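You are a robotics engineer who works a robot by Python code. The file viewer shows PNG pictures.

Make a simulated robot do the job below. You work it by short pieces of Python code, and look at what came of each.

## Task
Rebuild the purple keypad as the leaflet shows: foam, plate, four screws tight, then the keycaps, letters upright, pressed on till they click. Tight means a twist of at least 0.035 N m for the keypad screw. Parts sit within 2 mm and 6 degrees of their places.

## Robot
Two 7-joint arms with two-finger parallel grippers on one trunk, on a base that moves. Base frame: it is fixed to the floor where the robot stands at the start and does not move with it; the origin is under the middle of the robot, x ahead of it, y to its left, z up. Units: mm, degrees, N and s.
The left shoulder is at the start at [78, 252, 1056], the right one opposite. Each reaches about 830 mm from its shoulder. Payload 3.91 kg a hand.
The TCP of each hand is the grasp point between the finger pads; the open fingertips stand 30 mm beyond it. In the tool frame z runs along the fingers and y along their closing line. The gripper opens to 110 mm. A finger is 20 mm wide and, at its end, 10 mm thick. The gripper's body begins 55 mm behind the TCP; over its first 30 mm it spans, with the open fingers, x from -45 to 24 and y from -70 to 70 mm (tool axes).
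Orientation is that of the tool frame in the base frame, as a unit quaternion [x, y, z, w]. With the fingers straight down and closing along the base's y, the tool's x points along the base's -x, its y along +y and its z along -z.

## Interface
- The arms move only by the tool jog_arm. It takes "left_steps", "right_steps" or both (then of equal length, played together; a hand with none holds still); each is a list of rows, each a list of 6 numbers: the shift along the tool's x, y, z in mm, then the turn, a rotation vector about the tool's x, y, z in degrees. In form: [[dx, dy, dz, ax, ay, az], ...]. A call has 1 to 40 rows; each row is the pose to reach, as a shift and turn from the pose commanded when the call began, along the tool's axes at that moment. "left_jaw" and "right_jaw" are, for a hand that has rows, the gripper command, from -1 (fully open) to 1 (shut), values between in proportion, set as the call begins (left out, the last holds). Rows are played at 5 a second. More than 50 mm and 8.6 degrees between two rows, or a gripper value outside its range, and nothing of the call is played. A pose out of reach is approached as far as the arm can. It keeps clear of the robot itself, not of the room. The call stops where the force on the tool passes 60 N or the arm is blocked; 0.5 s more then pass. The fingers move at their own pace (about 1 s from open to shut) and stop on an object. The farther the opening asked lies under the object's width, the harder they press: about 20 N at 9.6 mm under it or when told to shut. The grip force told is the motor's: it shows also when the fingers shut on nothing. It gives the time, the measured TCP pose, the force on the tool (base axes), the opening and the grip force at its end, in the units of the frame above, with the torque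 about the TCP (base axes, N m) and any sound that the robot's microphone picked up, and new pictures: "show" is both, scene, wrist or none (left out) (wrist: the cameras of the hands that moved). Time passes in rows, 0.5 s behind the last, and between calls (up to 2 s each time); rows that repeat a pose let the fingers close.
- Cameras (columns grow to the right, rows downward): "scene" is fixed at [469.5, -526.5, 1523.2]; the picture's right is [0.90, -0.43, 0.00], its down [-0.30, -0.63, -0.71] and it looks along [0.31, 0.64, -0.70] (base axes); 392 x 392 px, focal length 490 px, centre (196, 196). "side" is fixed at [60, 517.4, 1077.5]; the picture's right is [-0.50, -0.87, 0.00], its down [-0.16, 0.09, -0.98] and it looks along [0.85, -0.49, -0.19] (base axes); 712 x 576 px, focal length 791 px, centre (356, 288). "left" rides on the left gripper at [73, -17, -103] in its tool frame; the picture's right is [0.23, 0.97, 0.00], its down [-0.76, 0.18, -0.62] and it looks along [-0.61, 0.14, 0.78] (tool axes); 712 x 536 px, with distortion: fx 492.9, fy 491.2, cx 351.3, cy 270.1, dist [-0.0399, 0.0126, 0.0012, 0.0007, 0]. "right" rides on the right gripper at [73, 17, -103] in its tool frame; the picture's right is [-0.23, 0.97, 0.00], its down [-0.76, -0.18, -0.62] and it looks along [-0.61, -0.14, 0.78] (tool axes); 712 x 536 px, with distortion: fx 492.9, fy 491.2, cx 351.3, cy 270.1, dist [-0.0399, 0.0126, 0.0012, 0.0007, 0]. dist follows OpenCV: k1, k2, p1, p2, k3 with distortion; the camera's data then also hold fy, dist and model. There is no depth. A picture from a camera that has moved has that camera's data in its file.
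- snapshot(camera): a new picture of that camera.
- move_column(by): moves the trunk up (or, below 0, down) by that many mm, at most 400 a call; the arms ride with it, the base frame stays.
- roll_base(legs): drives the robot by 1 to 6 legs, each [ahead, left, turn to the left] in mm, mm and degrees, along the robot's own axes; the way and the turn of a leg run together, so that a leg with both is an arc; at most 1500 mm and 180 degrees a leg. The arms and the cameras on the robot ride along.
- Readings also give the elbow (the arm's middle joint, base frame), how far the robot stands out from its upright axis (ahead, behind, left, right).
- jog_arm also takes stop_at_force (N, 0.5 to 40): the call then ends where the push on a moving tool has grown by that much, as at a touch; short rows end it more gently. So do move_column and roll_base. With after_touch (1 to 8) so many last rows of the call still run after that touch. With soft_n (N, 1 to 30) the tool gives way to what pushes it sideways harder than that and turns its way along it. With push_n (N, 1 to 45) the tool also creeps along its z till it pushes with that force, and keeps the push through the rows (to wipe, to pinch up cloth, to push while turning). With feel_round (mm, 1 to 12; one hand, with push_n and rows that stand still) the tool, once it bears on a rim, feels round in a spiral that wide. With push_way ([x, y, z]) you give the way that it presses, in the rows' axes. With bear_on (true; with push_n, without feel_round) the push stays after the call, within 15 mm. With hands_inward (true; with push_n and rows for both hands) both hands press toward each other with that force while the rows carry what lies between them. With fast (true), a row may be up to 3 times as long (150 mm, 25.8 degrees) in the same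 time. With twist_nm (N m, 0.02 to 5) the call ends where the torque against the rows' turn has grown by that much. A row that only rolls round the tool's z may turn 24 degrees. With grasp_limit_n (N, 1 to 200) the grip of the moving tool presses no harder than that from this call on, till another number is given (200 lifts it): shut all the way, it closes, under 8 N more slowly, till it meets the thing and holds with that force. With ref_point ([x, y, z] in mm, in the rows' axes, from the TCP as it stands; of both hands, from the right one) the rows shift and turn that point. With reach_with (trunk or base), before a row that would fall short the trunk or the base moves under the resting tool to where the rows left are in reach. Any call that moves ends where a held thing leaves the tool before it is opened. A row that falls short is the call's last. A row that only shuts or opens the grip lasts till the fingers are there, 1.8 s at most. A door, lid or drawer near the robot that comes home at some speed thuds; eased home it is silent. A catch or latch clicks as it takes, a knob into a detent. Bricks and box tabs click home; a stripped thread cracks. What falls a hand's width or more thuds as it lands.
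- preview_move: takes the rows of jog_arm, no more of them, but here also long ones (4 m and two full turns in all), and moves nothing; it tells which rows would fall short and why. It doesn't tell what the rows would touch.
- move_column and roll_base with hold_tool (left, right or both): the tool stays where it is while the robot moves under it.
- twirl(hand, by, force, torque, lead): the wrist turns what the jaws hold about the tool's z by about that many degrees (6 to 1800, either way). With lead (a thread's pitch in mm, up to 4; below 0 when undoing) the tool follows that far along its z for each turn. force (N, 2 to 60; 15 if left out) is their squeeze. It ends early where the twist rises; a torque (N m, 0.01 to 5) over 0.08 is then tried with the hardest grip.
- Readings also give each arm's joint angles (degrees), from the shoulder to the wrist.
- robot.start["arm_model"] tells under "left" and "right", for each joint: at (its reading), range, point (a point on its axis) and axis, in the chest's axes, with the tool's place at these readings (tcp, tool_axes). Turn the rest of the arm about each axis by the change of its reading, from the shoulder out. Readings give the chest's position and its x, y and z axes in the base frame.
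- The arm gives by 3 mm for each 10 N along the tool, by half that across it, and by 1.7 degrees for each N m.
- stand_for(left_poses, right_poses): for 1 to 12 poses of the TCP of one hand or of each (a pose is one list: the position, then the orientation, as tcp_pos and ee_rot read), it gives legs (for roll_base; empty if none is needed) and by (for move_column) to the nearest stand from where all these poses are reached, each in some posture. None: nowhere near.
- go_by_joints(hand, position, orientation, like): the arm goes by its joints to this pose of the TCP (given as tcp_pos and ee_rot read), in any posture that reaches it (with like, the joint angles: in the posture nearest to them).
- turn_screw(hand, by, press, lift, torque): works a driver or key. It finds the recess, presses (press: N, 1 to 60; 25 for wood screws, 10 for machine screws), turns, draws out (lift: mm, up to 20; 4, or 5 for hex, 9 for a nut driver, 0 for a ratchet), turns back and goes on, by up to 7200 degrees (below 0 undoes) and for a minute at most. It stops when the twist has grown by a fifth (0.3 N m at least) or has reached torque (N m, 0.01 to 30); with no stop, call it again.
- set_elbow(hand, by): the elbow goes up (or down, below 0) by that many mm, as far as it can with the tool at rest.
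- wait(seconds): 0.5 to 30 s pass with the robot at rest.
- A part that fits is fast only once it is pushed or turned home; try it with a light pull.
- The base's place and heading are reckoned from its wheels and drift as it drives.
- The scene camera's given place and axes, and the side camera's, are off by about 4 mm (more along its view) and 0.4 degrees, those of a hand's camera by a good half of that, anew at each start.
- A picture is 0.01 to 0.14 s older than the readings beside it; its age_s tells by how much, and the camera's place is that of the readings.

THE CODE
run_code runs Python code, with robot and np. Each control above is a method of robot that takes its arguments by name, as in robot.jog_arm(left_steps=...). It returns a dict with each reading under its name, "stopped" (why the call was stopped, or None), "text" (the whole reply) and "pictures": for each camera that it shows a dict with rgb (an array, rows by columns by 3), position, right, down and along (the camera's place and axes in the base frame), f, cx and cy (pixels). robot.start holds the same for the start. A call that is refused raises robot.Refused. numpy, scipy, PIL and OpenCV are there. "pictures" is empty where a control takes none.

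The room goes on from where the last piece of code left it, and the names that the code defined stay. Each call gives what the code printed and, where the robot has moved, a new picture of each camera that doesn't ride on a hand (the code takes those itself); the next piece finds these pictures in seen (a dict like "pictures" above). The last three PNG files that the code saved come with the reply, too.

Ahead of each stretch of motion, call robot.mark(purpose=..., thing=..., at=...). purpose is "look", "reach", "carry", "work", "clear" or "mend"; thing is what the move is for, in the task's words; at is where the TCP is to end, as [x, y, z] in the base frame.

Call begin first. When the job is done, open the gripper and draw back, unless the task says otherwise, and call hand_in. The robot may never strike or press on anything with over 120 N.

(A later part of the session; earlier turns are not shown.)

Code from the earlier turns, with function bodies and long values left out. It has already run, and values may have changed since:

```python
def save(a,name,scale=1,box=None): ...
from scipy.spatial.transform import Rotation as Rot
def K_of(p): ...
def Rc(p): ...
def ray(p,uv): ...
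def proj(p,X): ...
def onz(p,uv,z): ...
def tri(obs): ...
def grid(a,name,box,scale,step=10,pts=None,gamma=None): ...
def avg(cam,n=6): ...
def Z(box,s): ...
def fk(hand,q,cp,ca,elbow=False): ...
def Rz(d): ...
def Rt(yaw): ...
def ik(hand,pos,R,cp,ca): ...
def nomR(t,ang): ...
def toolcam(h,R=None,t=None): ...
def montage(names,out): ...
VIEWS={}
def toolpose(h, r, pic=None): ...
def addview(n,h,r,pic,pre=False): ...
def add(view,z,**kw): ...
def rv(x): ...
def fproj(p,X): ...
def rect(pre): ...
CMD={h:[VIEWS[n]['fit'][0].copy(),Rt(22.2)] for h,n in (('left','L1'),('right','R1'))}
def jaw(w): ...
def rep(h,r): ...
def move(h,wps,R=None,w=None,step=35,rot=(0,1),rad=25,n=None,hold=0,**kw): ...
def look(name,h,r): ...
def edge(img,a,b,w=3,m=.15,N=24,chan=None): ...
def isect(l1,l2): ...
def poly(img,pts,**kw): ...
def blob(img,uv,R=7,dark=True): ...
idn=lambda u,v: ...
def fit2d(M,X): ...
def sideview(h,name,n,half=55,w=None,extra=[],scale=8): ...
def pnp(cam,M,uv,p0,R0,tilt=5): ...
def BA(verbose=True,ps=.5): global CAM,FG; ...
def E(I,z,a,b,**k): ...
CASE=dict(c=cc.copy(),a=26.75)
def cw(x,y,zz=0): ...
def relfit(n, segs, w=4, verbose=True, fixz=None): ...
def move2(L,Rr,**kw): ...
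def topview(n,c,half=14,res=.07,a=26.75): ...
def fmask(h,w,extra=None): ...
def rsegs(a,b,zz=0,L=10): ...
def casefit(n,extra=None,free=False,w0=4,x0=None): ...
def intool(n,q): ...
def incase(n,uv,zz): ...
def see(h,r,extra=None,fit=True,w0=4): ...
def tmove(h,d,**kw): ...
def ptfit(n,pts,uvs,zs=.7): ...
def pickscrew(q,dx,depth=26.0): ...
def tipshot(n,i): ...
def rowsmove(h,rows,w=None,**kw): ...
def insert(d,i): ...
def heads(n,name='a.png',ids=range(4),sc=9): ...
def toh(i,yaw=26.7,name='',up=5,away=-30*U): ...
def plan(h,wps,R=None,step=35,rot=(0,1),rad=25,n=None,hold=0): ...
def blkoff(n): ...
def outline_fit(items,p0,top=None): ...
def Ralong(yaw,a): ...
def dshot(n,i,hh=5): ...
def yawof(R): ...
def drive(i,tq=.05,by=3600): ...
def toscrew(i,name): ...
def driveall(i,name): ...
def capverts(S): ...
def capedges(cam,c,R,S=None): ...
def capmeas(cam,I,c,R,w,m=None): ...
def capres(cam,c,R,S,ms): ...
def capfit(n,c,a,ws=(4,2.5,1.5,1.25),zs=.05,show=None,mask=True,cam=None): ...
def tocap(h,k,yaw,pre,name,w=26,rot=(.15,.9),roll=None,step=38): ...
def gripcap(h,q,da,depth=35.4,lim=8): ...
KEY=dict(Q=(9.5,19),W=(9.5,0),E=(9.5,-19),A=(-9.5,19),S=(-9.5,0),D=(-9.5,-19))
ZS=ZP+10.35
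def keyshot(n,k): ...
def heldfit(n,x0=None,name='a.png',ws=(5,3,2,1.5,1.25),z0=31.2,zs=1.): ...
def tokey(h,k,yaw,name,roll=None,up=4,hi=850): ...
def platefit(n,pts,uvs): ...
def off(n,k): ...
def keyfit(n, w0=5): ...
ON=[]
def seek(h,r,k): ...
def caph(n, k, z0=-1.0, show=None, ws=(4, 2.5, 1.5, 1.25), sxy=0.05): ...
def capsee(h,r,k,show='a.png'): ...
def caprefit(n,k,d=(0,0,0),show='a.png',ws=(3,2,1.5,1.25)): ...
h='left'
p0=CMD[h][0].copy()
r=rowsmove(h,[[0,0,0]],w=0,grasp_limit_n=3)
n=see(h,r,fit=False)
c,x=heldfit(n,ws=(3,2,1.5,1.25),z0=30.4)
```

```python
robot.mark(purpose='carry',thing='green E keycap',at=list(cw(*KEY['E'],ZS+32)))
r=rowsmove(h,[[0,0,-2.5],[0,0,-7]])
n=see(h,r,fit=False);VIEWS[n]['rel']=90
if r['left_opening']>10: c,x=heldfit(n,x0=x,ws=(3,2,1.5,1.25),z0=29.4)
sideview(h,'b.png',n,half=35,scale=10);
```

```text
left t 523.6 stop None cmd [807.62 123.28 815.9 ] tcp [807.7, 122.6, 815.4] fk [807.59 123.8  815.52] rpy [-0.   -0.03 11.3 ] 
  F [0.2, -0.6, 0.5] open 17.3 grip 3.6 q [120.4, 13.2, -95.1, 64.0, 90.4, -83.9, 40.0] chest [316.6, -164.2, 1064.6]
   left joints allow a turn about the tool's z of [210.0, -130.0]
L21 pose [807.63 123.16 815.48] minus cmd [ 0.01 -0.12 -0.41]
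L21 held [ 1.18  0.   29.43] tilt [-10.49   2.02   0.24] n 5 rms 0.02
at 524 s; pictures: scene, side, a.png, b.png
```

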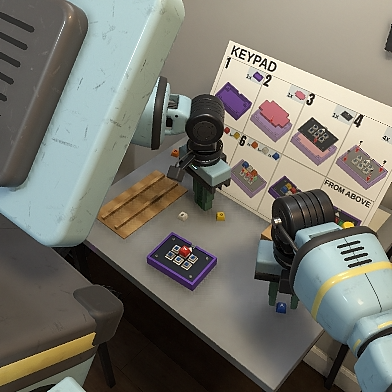

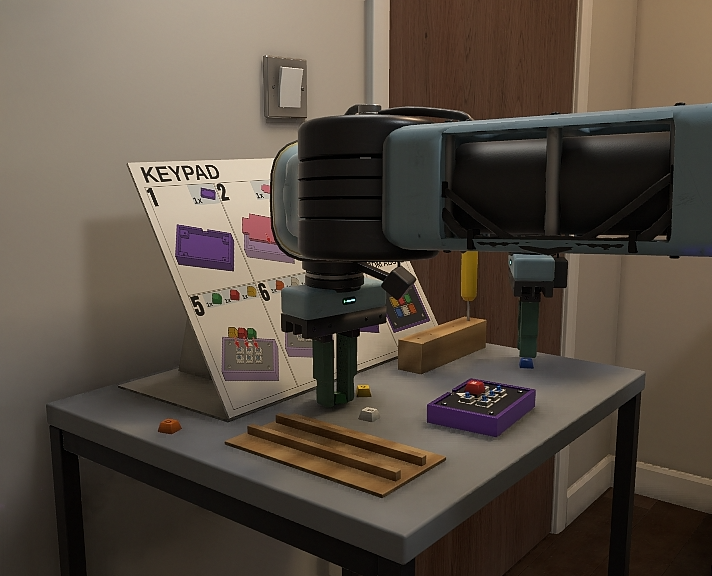

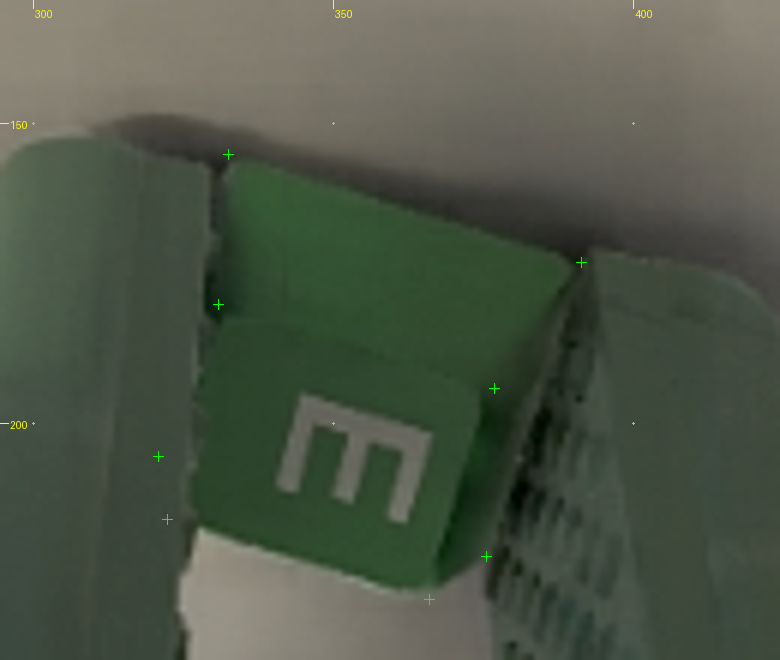

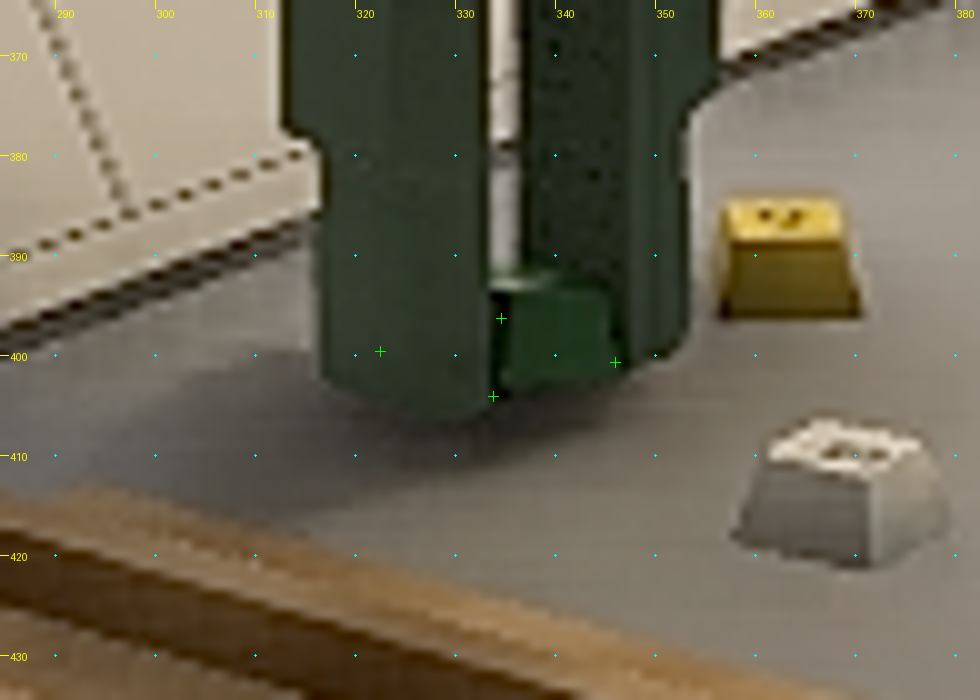

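```python
CIN=np.array([1.3,0,29.2]);CT=np.array([-11.,0.8,0.1])
def tokey(h,k,yaw,name,roll=None,up=4,hi=858,step=30):
    R=Rt(yaw)@rv(CT).T;g=cw(*KEY[k],ZS+up)-R@CIN;p=CMD[h][0]
    robot.mark(purpose='carry',thing=name,at=list(g-[0,0,up]))
    return move(h,[[p[0],p[1],hi],[g[0],g[1],hi+6],g],R if roll is None else roll,step=step,rad=14,rot=(.12,.85),hold=2)
rows,_,_=plan(h,[cw(*KEY['E'],ZS+34)],Rt(-61.9)@rv(CT).T);print(robot.preview_move(left_steps=rows)['text'][:300])
r=tokey(h,'E',-61.9,'green E keycap',up=4)
n,d=seek(h,r,'E');VIEWS[n]['rel']=90
c,x=heldfit(n,x0=x,ws=(3,2,1.5,1.25),z0=29.2,name='c.png');keyshot(n,'E')
```

```text
every row is in reach
left t 526.7 stop None cmd [724.83 -10.25 841.32] tcp [723.0, -10.9, 841.0] fk [724.47  -9.51 840.37] rpy [-11.26  -0.83 -61.48] 
  F [0.1, 0.7, -0.1] open 17.3 grip 3.5 q [118.9, 9.7, -89.5, 81.7, 97.5, -90.8, -11.8] chest [316.7, -164.2, 1065.0]
   left_mean force [-0.07, 0.17, -0.17]
   right_mean force [-0.17, -0.02, -0.42]
   left joints allow a turn about the tool's z of [160.0, -210.0]
L22 pose [723.84 -10.24 841.  ] minus cmd [-0.99  0.01 -0.32]
L22 keyfit [ 0.3   0.01 -0.02  0.55] n 27 rms 0.43
stem-cap (base) [ 1.5   0.27 -3.73] true-cmd [-1.29  0.   -0.3 ] yaw err -0.15
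L22 held [ 1.53 -0.01 28.36] tilt [-11.71   1.2    0.08] n 5 rms 0.08
at 527 s; pictures: scene, side, c.png, a.png, b.png
```

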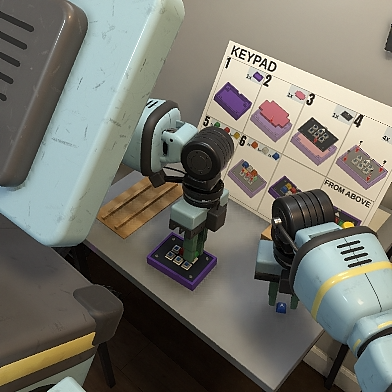

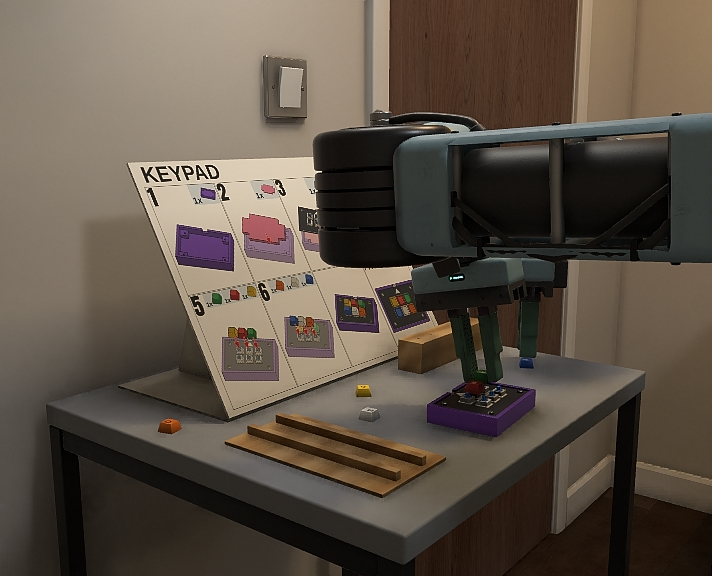

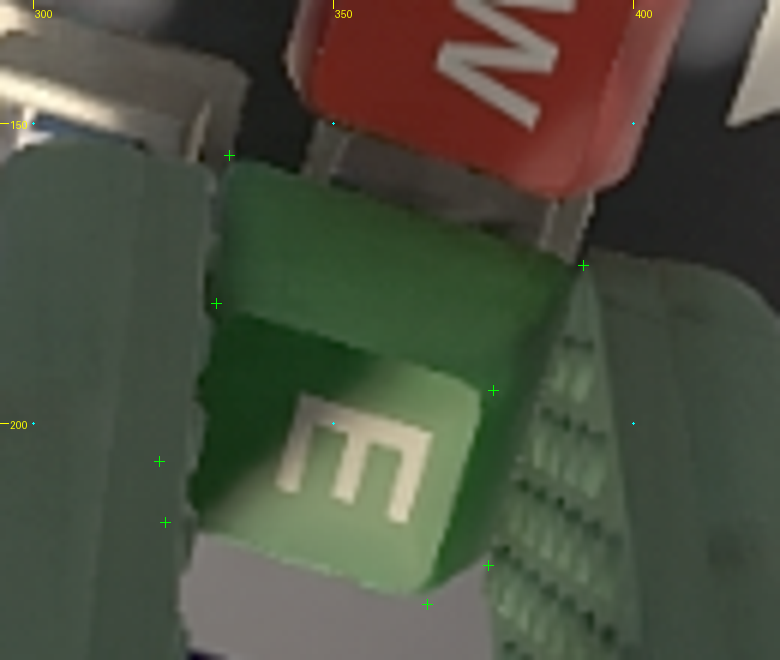

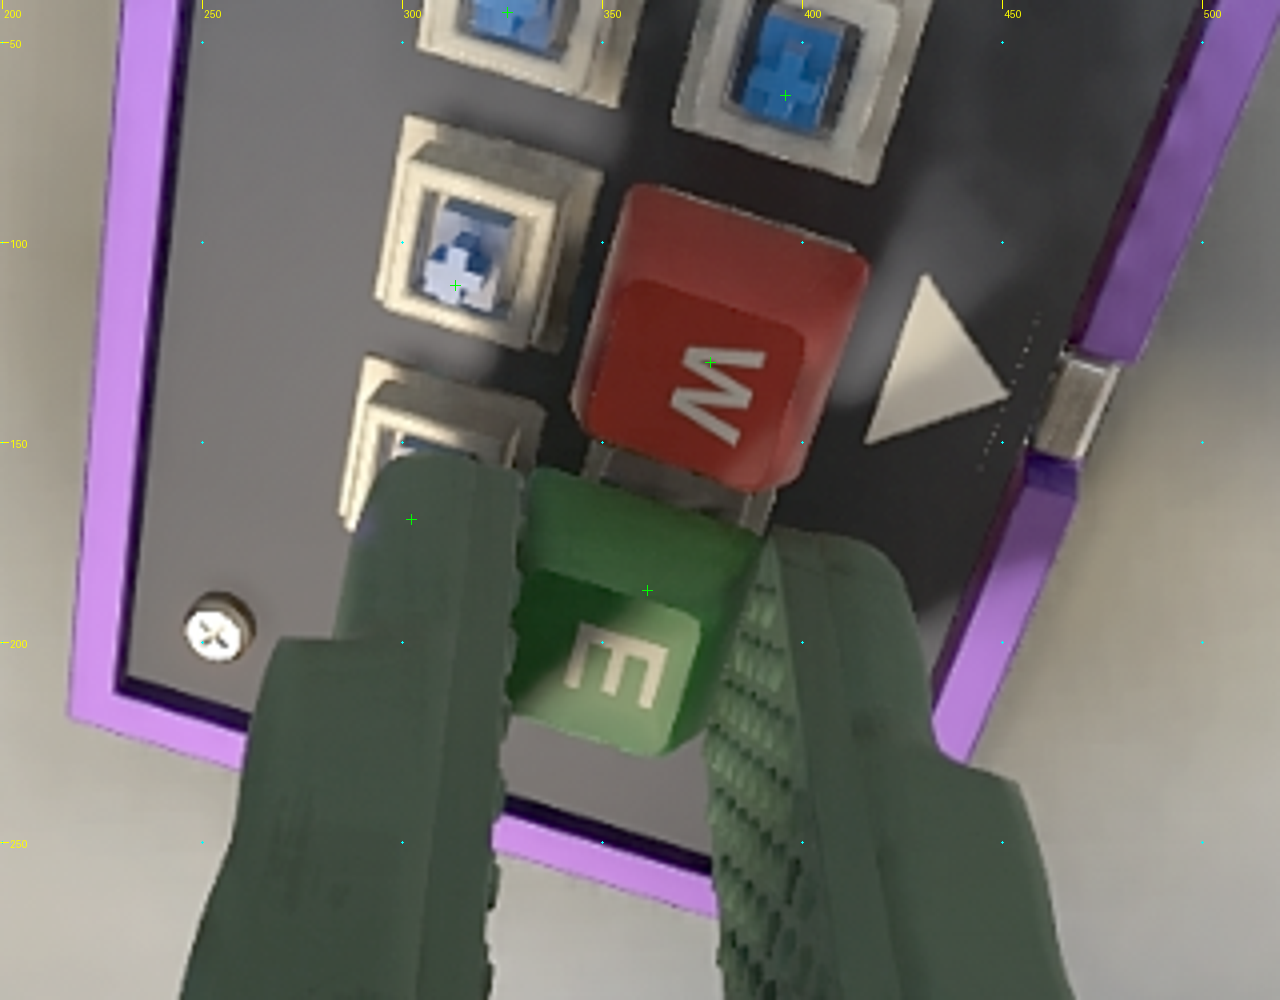

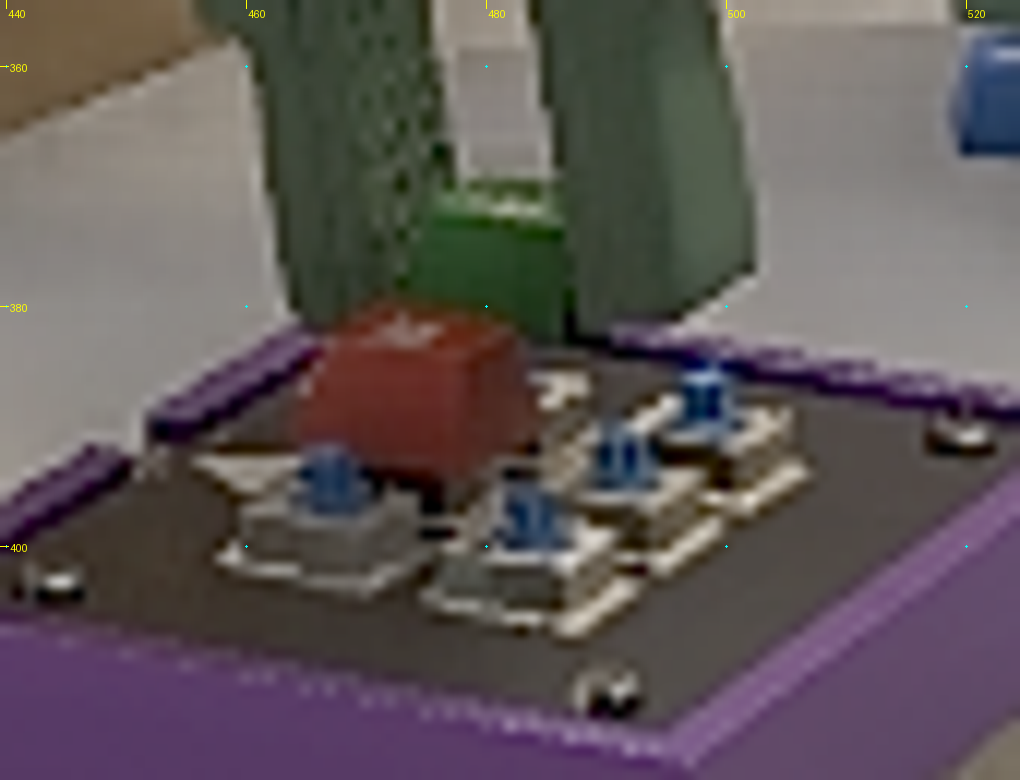

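```python
CIN=np.array([1.3,0,28.9]);CT=np.array([-11.6,0.8,0.1]);d=off(n,'E')
def near(h,k,d,zt,g=1.,nn=2):
    r=move(h,[CMD[h][0]+[d[0]*g,d[1]*g,(d[2]+zt)*.4],CMD[h][0]+[d[0]*g,d[1]*g,d[2]+zt]],n=nn,rad=.5,hold=1)
    n,d=seek(h,r,k);return r,n,d
r,n,d=near(h,'E',d,1.0,.85);keyshot(n,'E')
```

```text
stem-cap (base) [ 1.45  0.24 -4.02] true-cmd [-1.29  0.   -0.3 ] yaw err -0.15
left t 527.6 stop None cmd [726.07 -10.04 838.3 ] tcp [725.8, -10.4, 838.7] fk [726.12 -10.27 837.34] rpy [-11.29  -0.87 -61.51] 
  F [0.3, 0.7, -0.8] open 17.3 grip 3.5 q [118.6, 9.4, -89.6, 81.1, 97.3, -90.6, -12.2] chest [316.7, -164.2, 1065.0]
   left joints allow a turn about the tool's z of [160.0, -210.0]
L23 pose [726.3  -10.09 837.91] minus cmd [ 0.24 -0.05 -0.39]
L23 keyfit [ 0.89  0.25 -0.6   0.04] n 28 rms 0.42
stem-cap (base) [-0.52  0.21 -1.51] true-cmd [-0.65 -0.3   0.2 ] yaw err 0.32
at 528 s; pictures: scene, side, a.png, b.png
```

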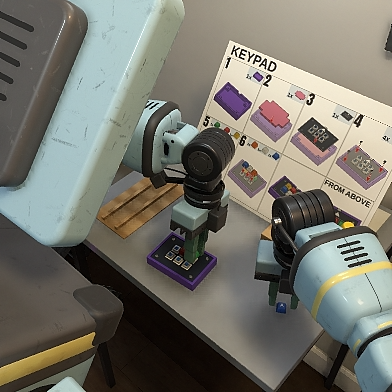

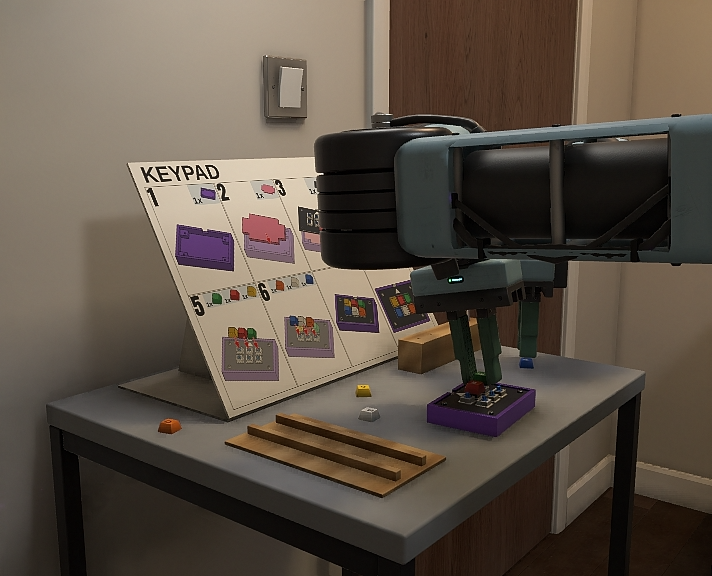

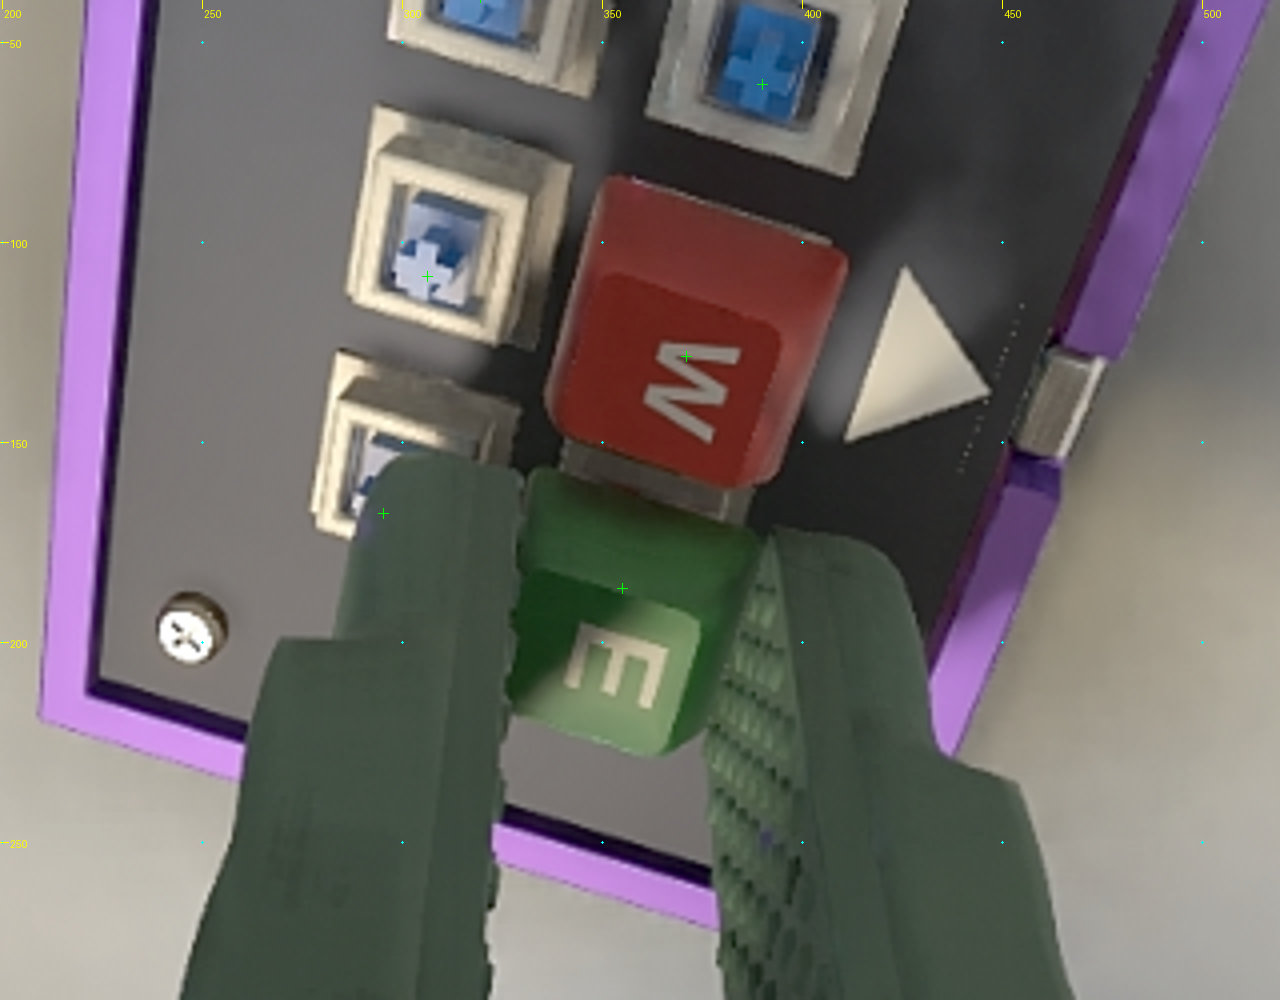

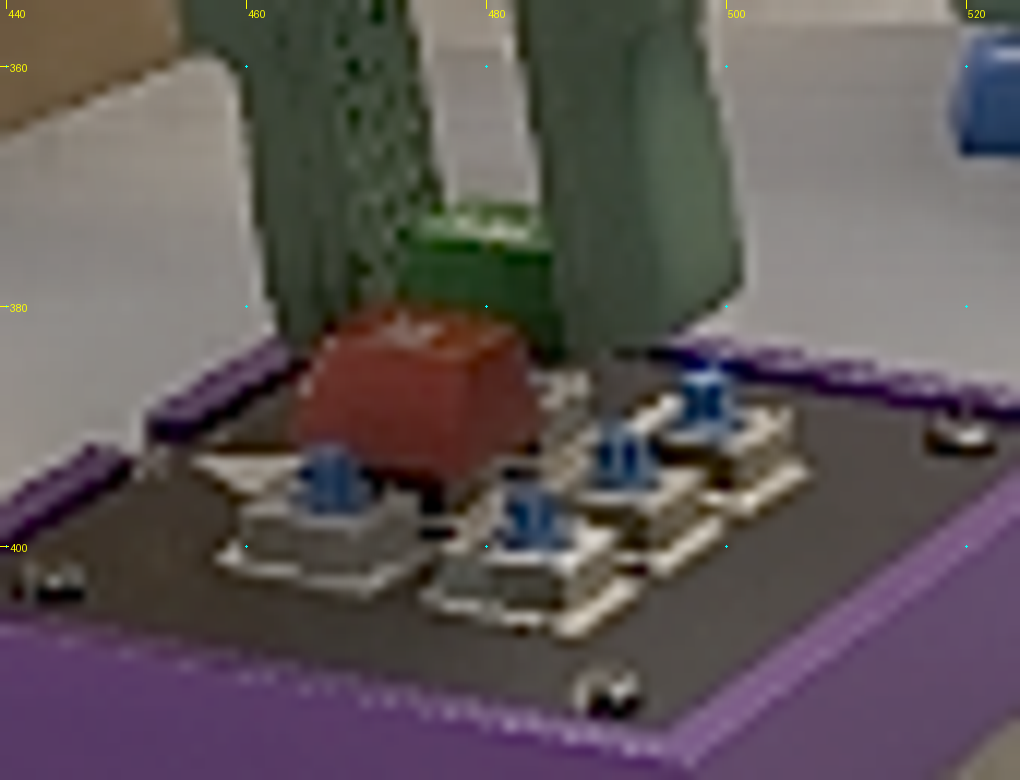

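```python
r,n,d=near(h,'E',d,-1.2,.7);keyshot(n,'E')
```

```text
left t 528.3 stop None cmd [725.7   -9.9  835.59] tcp [724.8, -11.0, 835.3] fk [725.95  -9.14 835.12] rpy [-11.29  -0.83 -61.45] 
  F [-0.9, 1.2, 0.3] open 17.3 grip 3.1 q [118.4, 9.5, -89.7, 81.1, 97.1, -90.5, -12.2] chest [316.6, -164.1, 1065.0]
   left joints allow a turn about the tool's z of [160.0, -210.0]
L24 pose [725.39 -10.29 835.35] minus cmd [-0.31 -0.39 -0.24]
L24 keyfit [ 0.36 -0.27 -1.09  0.16] n 28 rms 0.43
stem-cap (base) [-0.11 -0.1   0.56] true-cmd [-0.67 -0.12  0.85] yaw err 0.26
at 528 s; pictures: scene, side, a.png, b.png
```

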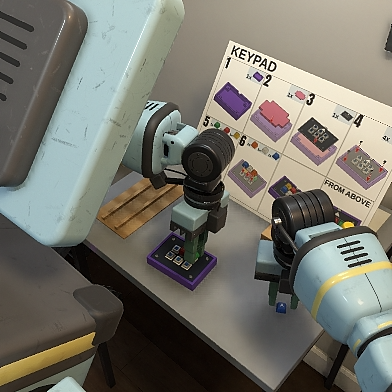

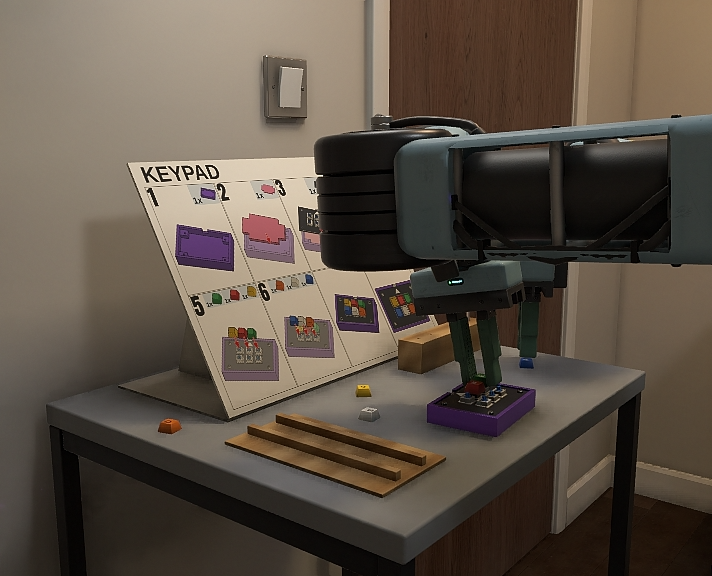

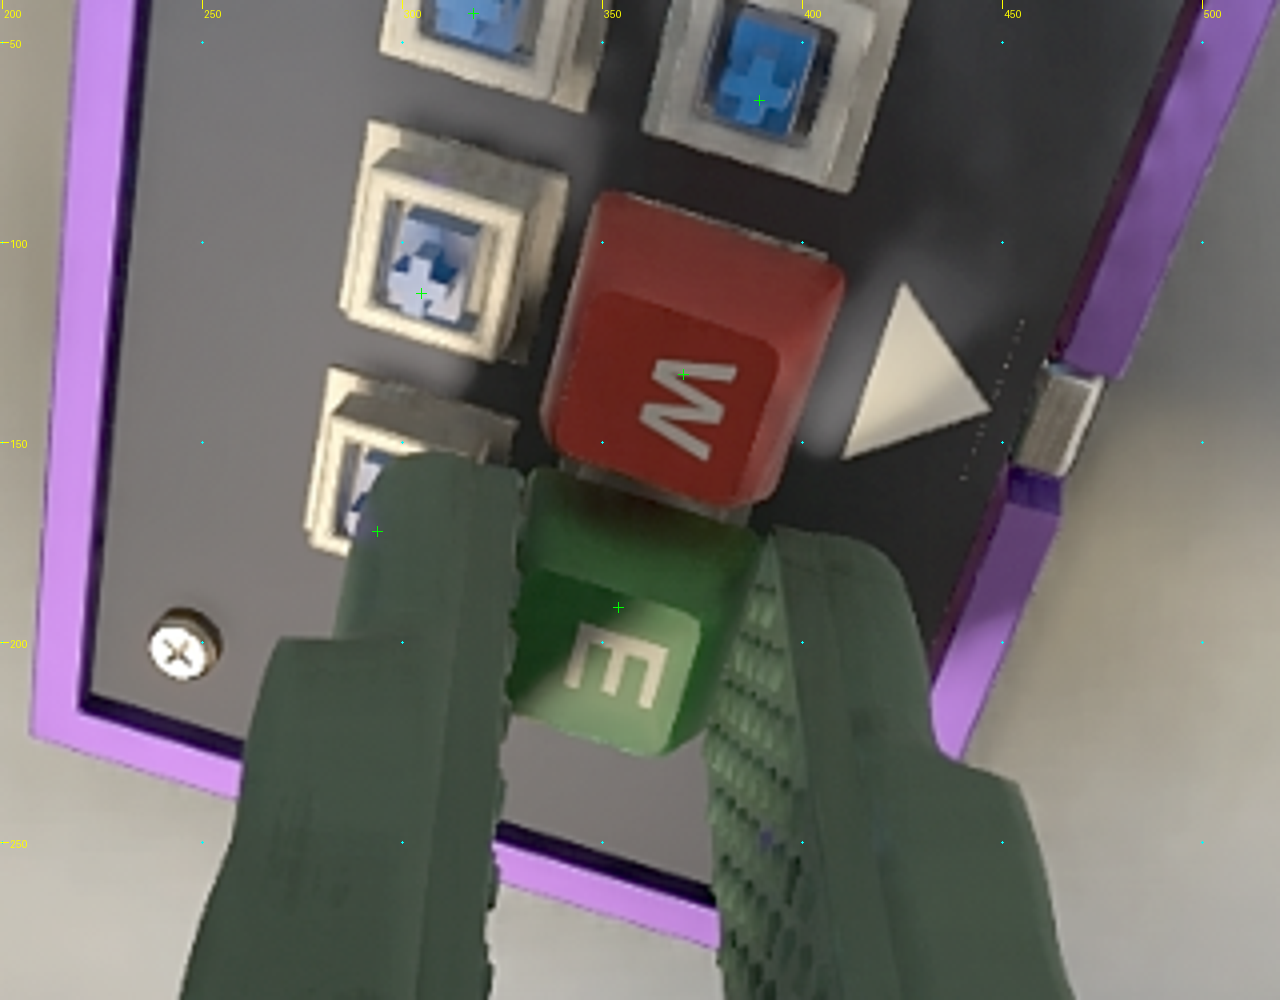

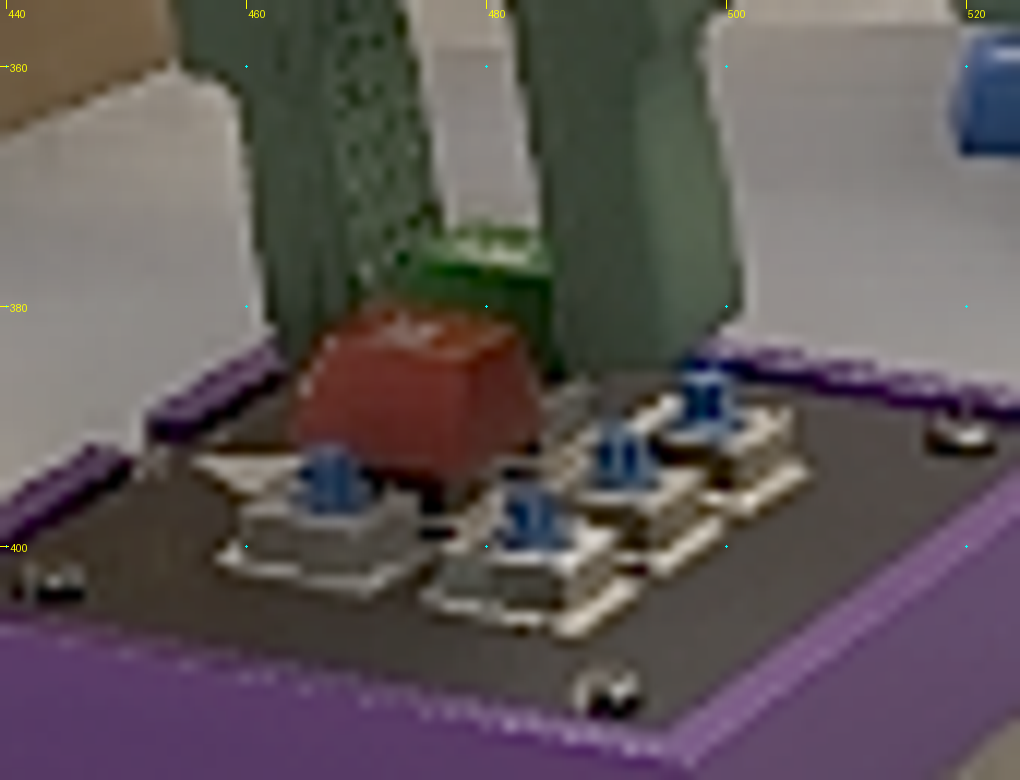

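```python
def release(h,k,name,yaw,w=21.5):
    g=cw(*KEY[k],ZS+9.35+30.4+3)
    robot.mark(purpose='clear',thing=name+': let go, to press it',at=list(g))
    r=rowsmove(h,[[0,0,0]],w=w)
    if k not in ON:ON.append(k)
    n=see(h,r,fit=False);keyfit(n);caph(n,k,show='c.png');caph(n,k,sxy=3);return r,n
def above(h,k,yaw,e=(0,0,0)):
    g=cw(*KEY[k],ZS+9.35+30.4+3)+e;p=CMD[h][0];tip=p+CMD[h][1]@[0,0,30.4];R0=CMD[h][1];w=Rot.from_matrix(R0.T@Rt(yaw)).as_rotvec(degrees=True);rows=[]
    for s,t in((.4,.1),(.8,.6),(1,1)):
        q=tip+(g-[0,0,30.4]-tip)*[t,t,s]-R0@rv(w*t)@[0,0,30.4];rows.append(np.r_[R0.T@(q-p),w*t])
    r=rowsmove(h,rows);n=see(h,r,fit=False);keyfit(n);caph(n,k,show='a.png');caph(n,k,sxy=3);q=intool(n,[*KEY[k],ZS+9.35]);print('key in tool',q)
    grid(avg('side')['rgb'],'b.png',(440,355,525,420),12,step=20,gamma=.6);return r,n,q
r,n=release(h,'E','green E keycap',-61.9)
r,n,q=above(h,'E',-61.9,(.6,.1,-.7))
```

```text
left t 529.6 stop None cmd [725.7   -9.9  835.59] tcp [724.9, -11.0, 835.2] fk [726.05  -9.25 835.12] rpy [-11.29  -0.83 -61.45] 
  F [-0.4, 0.1, -0.2] open 22.3 grip 0.0 q [118.4, 9.5, -89.7, 81.1, 97.1, -90.5, -12.2] chest [316.7, -164.2, 1065.0]
   left_mean force [0.01, -0.15, 0.05]
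   right_mean force [-0.07, -0.02, 0.02]
   left joints allow a turn about the tool's z of [160.0, -210.0]
L25 pose [725.46 -10.32 835.32] minus cmd [-0.24 -0.42 -0.27]
L25 keyfit [ 0.43 -0.46 -0.45  0.47] n 28 rms 0.46
L25 E lower edge over stem top -2.6 xy [-0.1   0.02] yaw 0.1 n 9 rms 0.41
L25 E lower edge over stem top -1.57 xy [-0.18  0.64] yaw -0.8 n 8 rms 0.3
left t 530.7 stop None cmd [720.1  -11.99 850.69] tcp [721.2, -12.9, 851.7] fk [720.47 -12.2  851.29] rpy [  0.05  -0.15 -61.68] 
  F [0.2, -0.1, 0.0] open 22.3 grip 0.1 q [122.8, 11.0, -92.2, 91.2, 90.0, -87.6, -3.7] chest [316.8, -164.3, 1064.6]
   left joints allow a turn about the tool's z of [160.0, -170.0]
L26 pose [720.89 -12.4  851.27] minus cmd [ 0.8  -0.41  0.58]
L26 keyfit [ 1.72 -0.17  0.06  0.43] n 21 rms 0.29
L26 E lower edge over stem top -3.03 xy [-0.11 -0.03] yaw -0.4 n 11 rms 0.49
L26 E lower edge over stem top -3.29 xy [-0.19 -0.26] yaw -0.2 n 10 rms 0.46
key in tool [ 0.13  0.47 33.22]
at 531 s; pictures: scene, side, c.png, a.png, b.png
```

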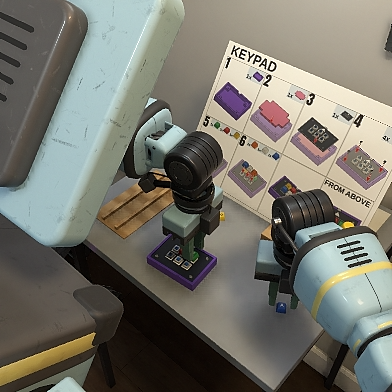

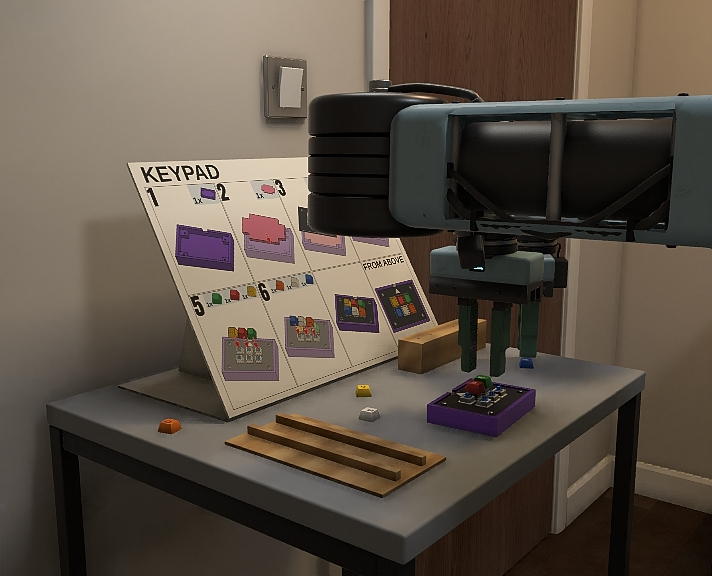

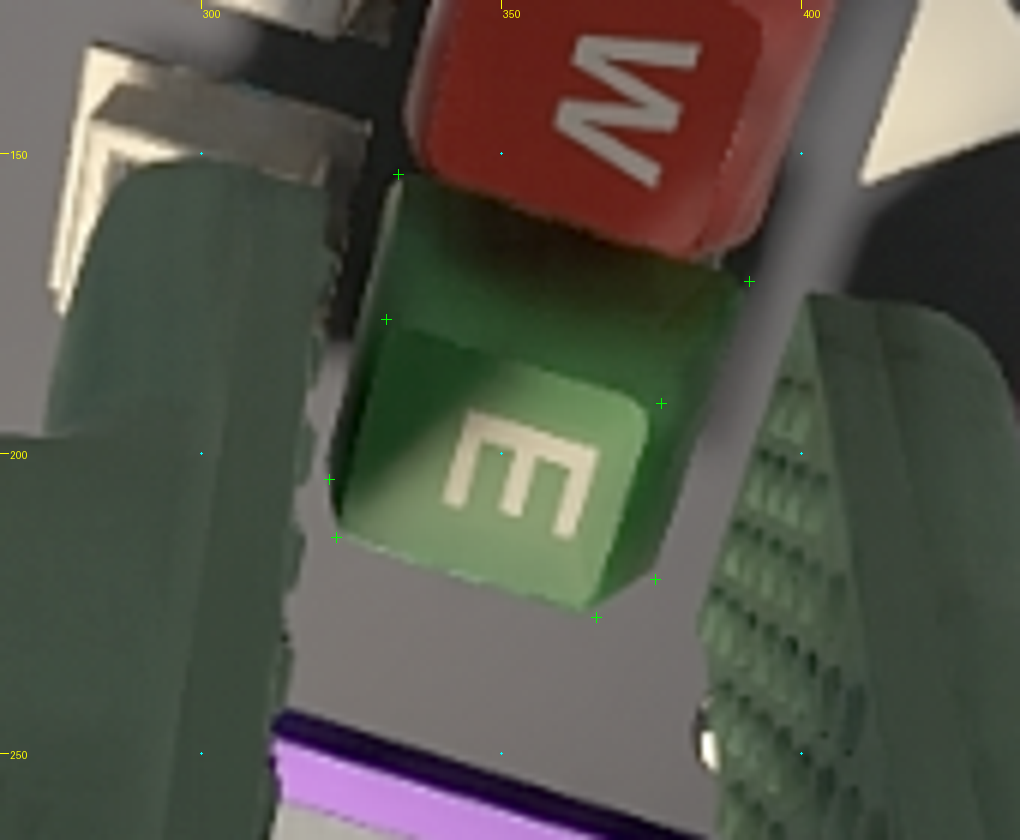

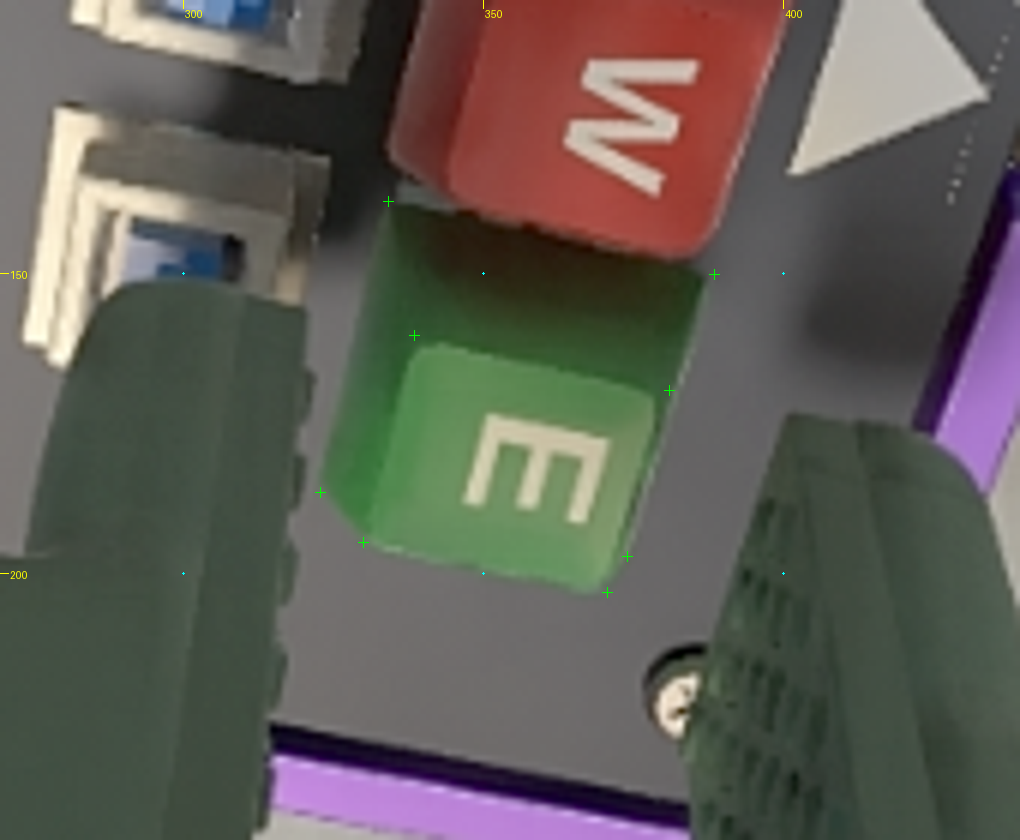

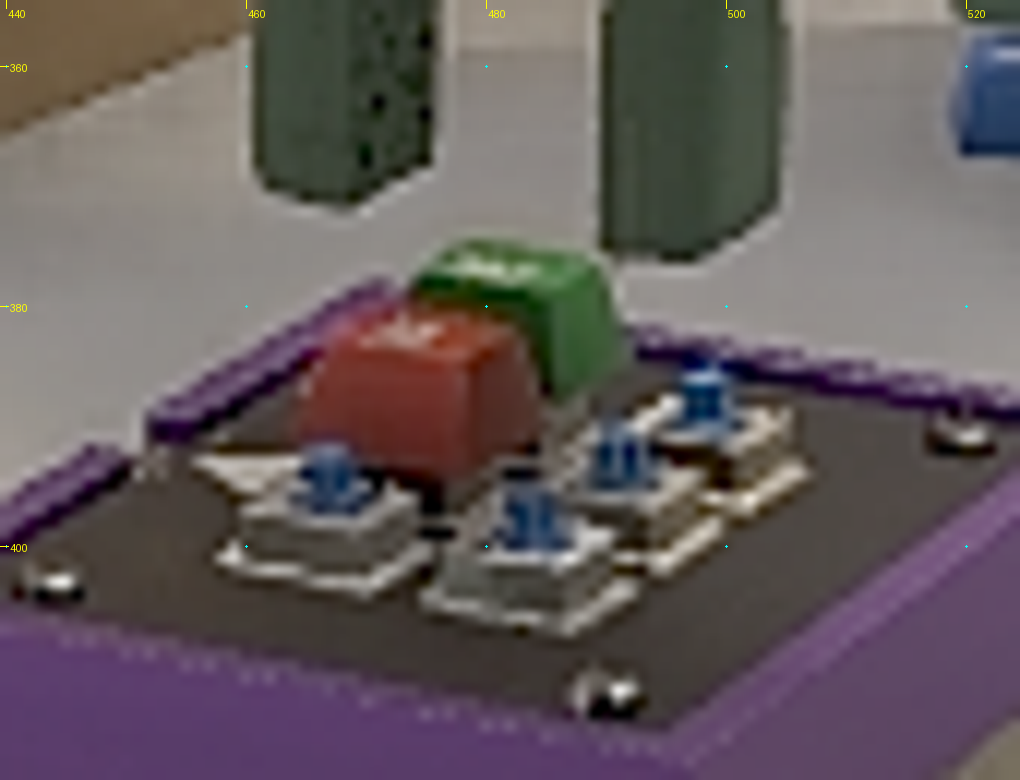

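```python
def press(h,k,name,q,bias=(0,0),over=6.2):
    b=CMD[h][1].T@Rz(CASE['a'])@np.array([*bias,0.]);xy=q[:2]*.8+b[:2];D=q[2]-22.6
    robot.mark(purpose='work',thing=name+': press on till it clicks',at=list(CMD[h][0]+CMD[h][1]@[*xy,D]))
    r=rowsmove(h,[[*xy,0]],w=0,grasp_limit_n=15)
    assert r[h+'_opening']<3
    r=rowsmove(h,[[0,0,z] for z in list(np.linspace(0,D-2,4)[1:])+list(np.linspace(D-2,D+over,6)[1:])+[D+over]],stop_at_force=18)
    n=see(h,r,fit=False);keyfit(n);print('key in tool',intool(n,[*KEY[k],ZS+9.35]));keyshot(n,k);return r,n
r,n=press(h,'E','green E keycap',q,(0,-1.2))
```

```text
left t 531.4 stop None cmd [720.94 -12.78 850.69] tcp [720.3, -14.4, 851.7] fk [720.71 -12.99 851.24] rpy [  0.09  -0.1  -61.73] 
  F [0.7, 0.1, 0.0] open 0.3 grip 0.1 q [122.8, 10.8, -92.2, 91.1, 89.9, -87.7, -3.7] chest [316.8, -164.2, 1064.6]
   left joints allow a turn about the tool's z of [160.0, -170.0]
left t 533.3 stop None cmd [720.94 -12.78 833.87] tcp [719.9, -13.3, 840.7] fk [719.58 -12.86 840.32] rpy [  0.07  -0.16 -61.7 ] 
  F [-2.2, -0.2, 14.9] open 0.4 grip 0.1 q [121.6, 10.8, -92.7, 90.8, 88.9, -87.0, -3.9] chest [315.1, -164.8, 1064.8]
   left joints allow a turn about the tool's z of [160.0, -180.0]
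   heard snap, click
L27 pose [719.93 -13.16 840.51] minus cmd [-1.01 -0.38  6.65]
L27 keyfit [ 0.5  -0.3  -0.46  0.25] n 21 rms 0.35
key in tool [ 0.75  0.48 22.98]
at 533 s; pictures: scene, side, a.png, b.png
```

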